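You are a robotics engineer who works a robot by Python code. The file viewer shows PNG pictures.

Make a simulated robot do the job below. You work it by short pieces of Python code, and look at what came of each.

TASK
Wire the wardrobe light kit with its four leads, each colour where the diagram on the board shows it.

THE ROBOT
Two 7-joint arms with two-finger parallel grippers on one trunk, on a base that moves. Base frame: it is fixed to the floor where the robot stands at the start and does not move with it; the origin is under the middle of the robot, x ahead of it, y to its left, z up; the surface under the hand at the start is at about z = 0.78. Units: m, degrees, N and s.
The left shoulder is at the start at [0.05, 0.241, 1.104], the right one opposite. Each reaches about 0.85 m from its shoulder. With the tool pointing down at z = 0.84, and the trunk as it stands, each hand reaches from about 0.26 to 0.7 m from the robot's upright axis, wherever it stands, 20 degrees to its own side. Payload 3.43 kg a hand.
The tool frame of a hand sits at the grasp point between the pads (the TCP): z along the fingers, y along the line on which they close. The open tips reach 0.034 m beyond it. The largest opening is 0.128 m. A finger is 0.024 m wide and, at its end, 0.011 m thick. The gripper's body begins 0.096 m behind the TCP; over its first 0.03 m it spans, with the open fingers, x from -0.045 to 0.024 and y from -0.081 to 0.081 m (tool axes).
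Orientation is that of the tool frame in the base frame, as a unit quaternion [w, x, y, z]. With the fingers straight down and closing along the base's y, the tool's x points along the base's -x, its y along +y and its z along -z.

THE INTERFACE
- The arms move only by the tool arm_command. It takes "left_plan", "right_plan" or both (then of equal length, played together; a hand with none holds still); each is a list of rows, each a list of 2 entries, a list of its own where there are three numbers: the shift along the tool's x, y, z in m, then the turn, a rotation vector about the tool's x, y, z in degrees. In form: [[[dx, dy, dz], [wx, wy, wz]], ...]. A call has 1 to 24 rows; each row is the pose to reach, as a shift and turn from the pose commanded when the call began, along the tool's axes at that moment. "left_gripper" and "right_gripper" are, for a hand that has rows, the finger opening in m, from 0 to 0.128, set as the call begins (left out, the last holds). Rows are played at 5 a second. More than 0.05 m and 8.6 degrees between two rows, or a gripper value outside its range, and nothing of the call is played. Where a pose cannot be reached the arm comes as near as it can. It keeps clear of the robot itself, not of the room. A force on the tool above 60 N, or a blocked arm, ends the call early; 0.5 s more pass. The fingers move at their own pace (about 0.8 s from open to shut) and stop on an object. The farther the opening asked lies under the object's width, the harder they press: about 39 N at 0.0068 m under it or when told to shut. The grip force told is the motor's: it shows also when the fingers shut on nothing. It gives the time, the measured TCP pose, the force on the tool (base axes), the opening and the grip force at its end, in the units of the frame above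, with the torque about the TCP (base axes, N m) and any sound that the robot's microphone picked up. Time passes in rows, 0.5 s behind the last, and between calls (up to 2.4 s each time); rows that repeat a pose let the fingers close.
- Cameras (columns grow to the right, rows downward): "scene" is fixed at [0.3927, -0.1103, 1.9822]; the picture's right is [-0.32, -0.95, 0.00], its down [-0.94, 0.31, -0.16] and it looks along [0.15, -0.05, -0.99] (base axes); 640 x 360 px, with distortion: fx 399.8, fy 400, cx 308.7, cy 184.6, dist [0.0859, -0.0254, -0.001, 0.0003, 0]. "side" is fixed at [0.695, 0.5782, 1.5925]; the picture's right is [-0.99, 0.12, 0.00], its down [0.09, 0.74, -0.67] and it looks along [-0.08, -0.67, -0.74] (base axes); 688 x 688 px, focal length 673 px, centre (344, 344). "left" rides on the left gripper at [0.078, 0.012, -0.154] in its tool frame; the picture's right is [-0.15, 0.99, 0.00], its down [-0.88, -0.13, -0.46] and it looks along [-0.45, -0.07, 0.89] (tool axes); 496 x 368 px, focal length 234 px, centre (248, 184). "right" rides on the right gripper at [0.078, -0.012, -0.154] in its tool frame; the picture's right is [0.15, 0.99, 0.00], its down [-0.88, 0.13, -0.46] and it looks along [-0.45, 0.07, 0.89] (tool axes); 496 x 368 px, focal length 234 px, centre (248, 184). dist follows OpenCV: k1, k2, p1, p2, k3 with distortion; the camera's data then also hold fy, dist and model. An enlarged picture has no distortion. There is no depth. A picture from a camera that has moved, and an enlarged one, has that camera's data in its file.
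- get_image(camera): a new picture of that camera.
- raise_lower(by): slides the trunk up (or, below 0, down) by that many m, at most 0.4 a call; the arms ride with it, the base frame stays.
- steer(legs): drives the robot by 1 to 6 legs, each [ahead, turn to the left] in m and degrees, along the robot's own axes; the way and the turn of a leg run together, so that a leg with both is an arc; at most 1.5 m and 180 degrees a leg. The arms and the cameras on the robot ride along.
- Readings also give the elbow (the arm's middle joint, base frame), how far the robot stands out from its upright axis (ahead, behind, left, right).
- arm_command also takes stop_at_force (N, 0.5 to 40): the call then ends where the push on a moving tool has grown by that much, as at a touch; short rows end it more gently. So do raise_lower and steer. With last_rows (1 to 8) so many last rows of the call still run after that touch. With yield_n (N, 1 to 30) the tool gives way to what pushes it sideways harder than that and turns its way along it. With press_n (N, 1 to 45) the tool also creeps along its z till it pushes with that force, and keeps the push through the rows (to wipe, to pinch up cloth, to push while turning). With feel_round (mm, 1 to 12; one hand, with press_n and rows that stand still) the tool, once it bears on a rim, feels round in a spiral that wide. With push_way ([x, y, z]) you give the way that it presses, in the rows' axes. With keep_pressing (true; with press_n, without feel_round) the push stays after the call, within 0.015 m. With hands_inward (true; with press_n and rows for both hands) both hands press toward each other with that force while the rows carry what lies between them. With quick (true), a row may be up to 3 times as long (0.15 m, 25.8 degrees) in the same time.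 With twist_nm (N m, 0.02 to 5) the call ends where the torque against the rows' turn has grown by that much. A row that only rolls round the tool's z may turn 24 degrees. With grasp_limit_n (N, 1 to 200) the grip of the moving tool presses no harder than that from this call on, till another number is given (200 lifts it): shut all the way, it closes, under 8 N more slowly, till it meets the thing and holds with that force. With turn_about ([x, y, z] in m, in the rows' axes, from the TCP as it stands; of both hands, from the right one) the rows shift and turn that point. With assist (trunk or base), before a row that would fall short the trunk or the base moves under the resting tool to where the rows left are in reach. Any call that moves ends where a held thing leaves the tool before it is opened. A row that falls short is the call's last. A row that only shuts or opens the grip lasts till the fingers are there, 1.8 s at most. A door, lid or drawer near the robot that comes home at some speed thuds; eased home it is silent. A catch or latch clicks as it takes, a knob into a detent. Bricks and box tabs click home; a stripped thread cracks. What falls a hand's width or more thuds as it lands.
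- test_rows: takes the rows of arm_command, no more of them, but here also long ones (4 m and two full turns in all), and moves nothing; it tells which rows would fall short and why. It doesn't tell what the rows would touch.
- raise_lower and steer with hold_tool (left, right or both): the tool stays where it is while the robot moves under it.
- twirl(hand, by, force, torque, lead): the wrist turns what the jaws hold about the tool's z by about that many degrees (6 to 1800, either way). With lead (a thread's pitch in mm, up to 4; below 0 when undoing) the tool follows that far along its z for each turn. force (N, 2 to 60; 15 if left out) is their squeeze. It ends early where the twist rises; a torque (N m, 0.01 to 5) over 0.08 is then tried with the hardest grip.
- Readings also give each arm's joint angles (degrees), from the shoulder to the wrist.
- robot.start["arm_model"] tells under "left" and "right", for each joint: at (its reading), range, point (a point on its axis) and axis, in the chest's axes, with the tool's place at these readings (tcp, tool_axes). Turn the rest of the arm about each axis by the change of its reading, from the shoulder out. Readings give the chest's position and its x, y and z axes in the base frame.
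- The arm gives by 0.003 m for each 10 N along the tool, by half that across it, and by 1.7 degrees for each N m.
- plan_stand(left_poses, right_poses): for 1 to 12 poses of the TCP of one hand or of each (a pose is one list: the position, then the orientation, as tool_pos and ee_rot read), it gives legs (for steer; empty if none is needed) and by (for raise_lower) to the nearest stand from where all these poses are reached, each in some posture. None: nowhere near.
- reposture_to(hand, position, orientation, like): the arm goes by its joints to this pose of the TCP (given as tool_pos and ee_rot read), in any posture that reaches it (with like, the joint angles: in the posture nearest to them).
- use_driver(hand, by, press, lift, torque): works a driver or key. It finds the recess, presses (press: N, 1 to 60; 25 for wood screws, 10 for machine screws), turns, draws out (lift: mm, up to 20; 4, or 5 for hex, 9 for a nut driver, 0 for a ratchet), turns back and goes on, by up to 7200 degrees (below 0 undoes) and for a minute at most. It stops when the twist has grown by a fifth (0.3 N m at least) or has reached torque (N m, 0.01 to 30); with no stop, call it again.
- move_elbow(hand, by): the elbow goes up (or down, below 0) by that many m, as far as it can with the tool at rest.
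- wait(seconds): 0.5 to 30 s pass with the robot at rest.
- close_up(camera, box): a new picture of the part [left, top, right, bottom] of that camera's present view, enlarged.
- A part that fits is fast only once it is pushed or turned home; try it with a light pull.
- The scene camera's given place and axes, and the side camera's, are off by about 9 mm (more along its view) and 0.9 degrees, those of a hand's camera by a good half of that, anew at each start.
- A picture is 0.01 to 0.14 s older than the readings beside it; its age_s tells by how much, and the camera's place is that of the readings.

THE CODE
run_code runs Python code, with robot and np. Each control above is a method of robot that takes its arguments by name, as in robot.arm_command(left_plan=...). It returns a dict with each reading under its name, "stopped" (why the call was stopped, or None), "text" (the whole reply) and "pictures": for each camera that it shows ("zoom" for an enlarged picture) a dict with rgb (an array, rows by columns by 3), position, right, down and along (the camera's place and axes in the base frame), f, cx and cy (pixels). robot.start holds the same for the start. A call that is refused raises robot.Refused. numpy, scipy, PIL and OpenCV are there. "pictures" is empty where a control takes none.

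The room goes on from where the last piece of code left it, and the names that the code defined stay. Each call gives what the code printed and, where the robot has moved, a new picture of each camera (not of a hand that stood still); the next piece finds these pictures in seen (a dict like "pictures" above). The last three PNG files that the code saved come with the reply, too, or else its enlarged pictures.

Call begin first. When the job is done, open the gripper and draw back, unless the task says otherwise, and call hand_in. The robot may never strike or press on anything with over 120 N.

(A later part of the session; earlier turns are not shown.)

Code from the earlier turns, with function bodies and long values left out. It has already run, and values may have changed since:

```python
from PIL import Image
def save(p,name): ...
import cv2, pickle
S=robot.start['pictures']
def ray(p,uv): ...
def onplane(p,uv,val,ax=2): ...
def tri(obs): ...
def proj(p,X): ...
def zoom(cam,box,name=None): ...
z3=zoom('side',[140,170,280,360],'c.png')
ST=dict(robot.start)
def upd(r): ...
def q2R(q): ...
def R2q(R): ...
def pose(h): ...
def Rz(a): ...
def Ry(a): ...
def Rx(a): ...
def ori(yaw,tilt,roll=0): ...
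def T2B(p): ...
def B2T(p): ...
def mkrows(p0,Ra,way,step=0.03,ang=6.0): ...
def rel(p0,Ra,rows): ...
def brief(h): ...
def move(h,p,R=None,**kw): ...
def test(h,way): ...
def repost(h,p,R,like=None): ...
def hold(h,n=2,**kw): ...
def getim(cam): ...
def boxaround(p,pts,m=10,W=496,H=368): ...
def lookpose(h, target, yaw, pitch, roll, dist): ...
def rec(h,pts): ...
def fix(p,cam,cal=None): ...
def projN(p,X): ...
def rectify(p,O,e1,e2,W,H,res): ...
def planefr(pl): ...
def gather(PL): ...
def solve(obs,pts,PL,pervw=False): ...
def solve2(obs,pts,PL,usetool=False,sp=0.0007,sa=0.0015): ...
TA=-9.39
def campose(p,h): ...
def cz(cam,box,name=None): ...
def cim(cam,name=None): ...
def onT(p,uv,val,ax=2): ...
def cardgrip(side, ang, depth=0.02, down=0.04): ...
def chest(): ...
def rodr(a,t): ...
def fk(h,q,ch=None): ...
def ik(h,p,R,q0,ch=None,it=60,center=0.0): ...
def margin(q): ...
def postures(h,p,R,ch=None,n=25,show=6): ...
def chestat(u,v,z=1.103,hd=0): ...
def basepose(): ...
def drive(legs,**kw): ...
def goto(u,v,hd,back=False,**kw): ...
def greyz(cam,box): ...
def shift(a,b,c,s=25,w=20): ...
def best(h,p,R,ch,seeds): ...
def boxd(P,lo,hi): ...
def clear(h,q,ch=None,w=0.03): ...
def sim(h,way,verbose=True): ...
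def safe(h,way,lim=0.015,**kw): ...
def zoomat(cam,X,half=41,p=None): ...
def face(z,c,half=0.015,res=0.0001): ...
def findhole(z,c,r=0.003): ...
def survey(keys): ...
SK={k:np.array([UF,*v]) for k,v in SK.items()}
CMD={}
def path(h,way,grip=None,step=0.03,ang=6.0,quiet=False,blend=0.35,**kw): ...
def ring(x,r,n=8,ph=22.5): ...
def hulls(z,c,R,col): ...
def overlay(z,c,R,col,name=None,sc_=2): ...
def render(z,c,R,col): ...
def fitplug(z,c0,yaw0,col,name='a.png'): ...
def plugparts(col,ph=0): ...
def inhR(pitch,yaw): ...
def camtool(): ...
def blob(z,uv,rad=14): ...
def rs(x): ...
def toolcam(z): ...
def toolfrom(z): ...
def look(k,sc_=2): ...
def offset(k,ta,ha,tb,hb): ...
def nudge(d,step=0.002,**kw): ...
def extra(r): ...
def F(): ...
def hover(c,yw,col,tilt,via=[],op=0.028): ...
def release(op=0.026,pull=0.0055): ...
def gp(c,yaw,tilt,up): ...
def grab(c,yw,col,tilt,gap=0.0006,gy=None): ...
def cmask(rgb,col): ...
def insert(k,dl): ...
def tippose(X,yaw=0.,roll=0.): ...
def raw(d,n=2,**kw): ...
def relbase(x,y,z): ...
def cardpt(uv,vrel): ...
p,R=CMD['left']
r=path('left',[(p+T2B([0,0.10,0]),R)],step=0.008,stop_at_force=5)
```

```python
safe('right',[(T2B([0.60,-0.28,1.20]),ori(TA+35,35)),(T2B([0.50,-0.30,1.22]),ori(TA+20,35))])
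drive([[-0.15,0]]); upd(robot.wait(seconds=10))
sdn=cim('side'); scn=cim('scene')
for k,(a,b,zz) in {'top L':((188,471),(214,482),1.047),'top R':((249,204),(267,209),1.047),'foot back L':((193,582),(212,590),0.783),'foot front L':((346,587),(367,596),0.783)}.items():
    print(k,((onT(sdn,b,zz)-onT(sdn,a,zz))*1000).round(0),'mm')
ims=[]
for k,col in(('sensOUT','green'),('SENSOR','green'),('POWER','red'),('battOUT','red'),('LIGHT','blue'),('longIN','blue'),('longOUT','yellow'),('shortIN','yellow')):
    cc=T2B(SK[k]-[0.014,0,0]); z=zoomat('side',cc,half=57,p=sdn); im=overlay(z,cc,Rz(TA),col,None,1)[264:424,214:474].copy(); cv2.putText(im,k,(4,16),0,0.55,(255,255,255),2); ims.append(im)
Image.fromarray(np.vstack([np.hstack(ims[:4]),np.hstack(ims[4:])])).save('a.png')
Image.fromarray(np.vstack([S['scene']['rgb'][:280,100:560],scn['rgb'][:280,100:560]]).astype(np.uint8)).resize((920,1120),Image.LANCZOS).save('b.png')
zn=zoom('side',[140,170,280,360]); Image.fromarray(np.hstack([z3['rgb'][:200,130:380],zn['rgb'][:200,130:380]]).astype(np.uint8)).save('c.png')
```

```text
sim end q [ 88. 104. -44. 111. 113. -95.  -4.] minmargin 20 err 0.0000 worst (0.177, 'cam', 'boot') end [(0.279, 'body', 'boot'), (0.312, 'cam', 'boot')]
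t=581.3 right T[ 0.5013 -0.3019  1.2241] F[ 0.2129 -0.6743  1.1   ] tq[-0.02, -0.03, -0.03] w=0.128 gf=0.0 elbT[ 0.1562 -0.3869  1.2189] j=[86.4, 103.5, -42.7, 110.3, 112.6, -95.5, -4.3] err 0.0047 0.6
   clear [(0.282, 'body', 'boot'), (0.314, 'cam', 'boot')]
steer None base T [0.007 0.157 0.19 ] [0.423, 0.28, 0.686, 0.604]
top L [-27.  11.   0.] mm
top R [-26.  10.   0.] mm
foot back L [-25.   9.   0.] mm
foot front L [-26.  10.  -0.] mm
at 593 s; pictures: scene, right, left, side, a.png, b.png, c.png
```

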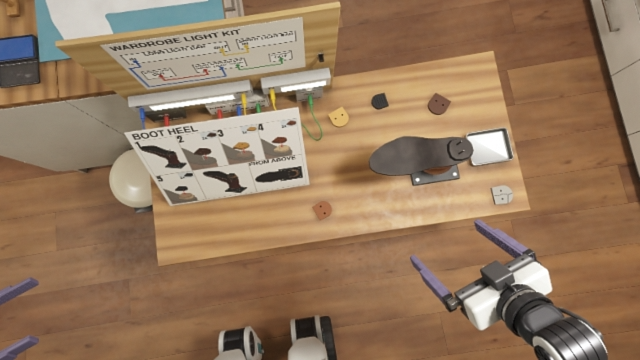

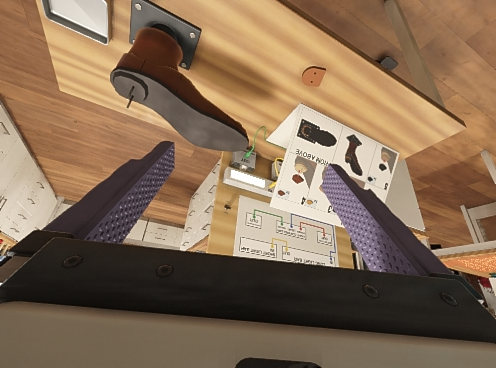

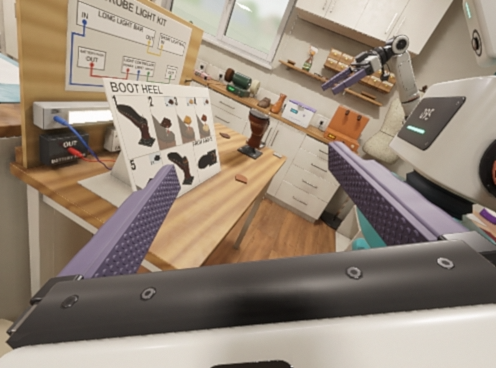

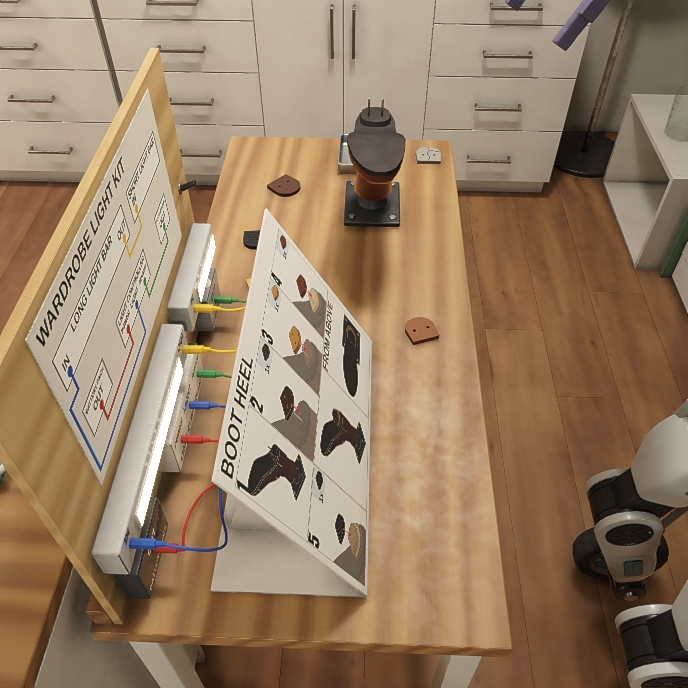

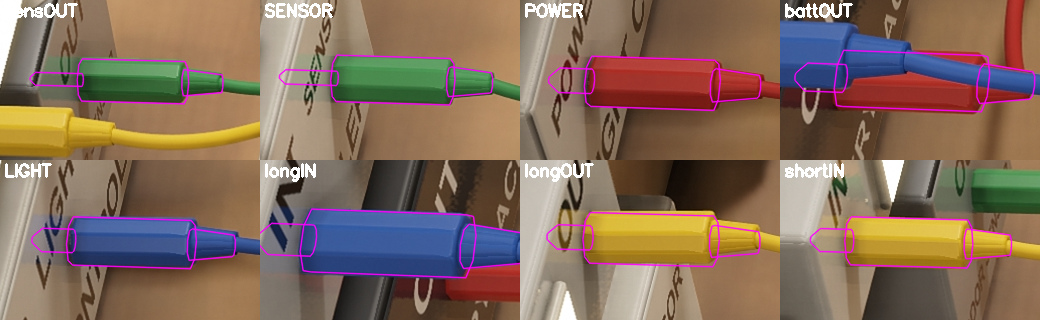

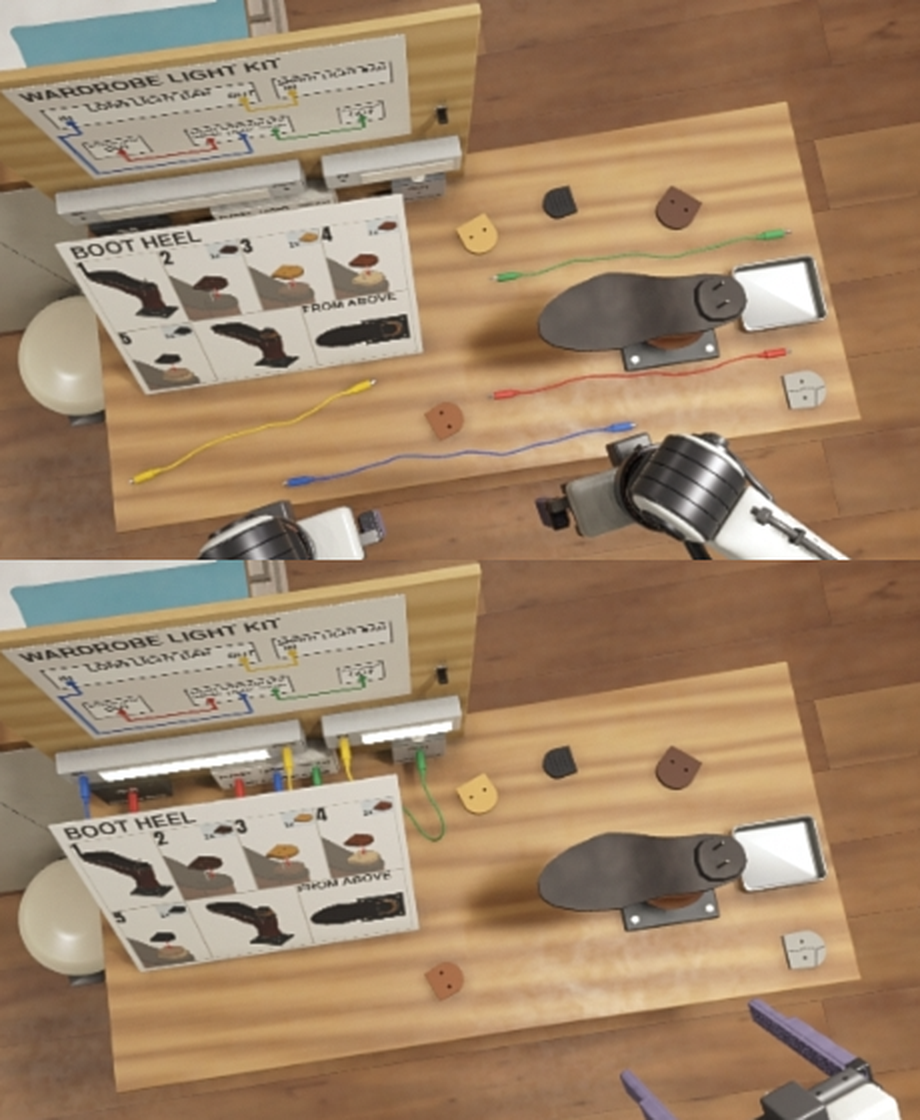

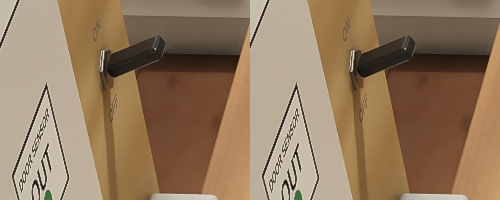

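Request:
hand_in()

```text
Handed in.
```

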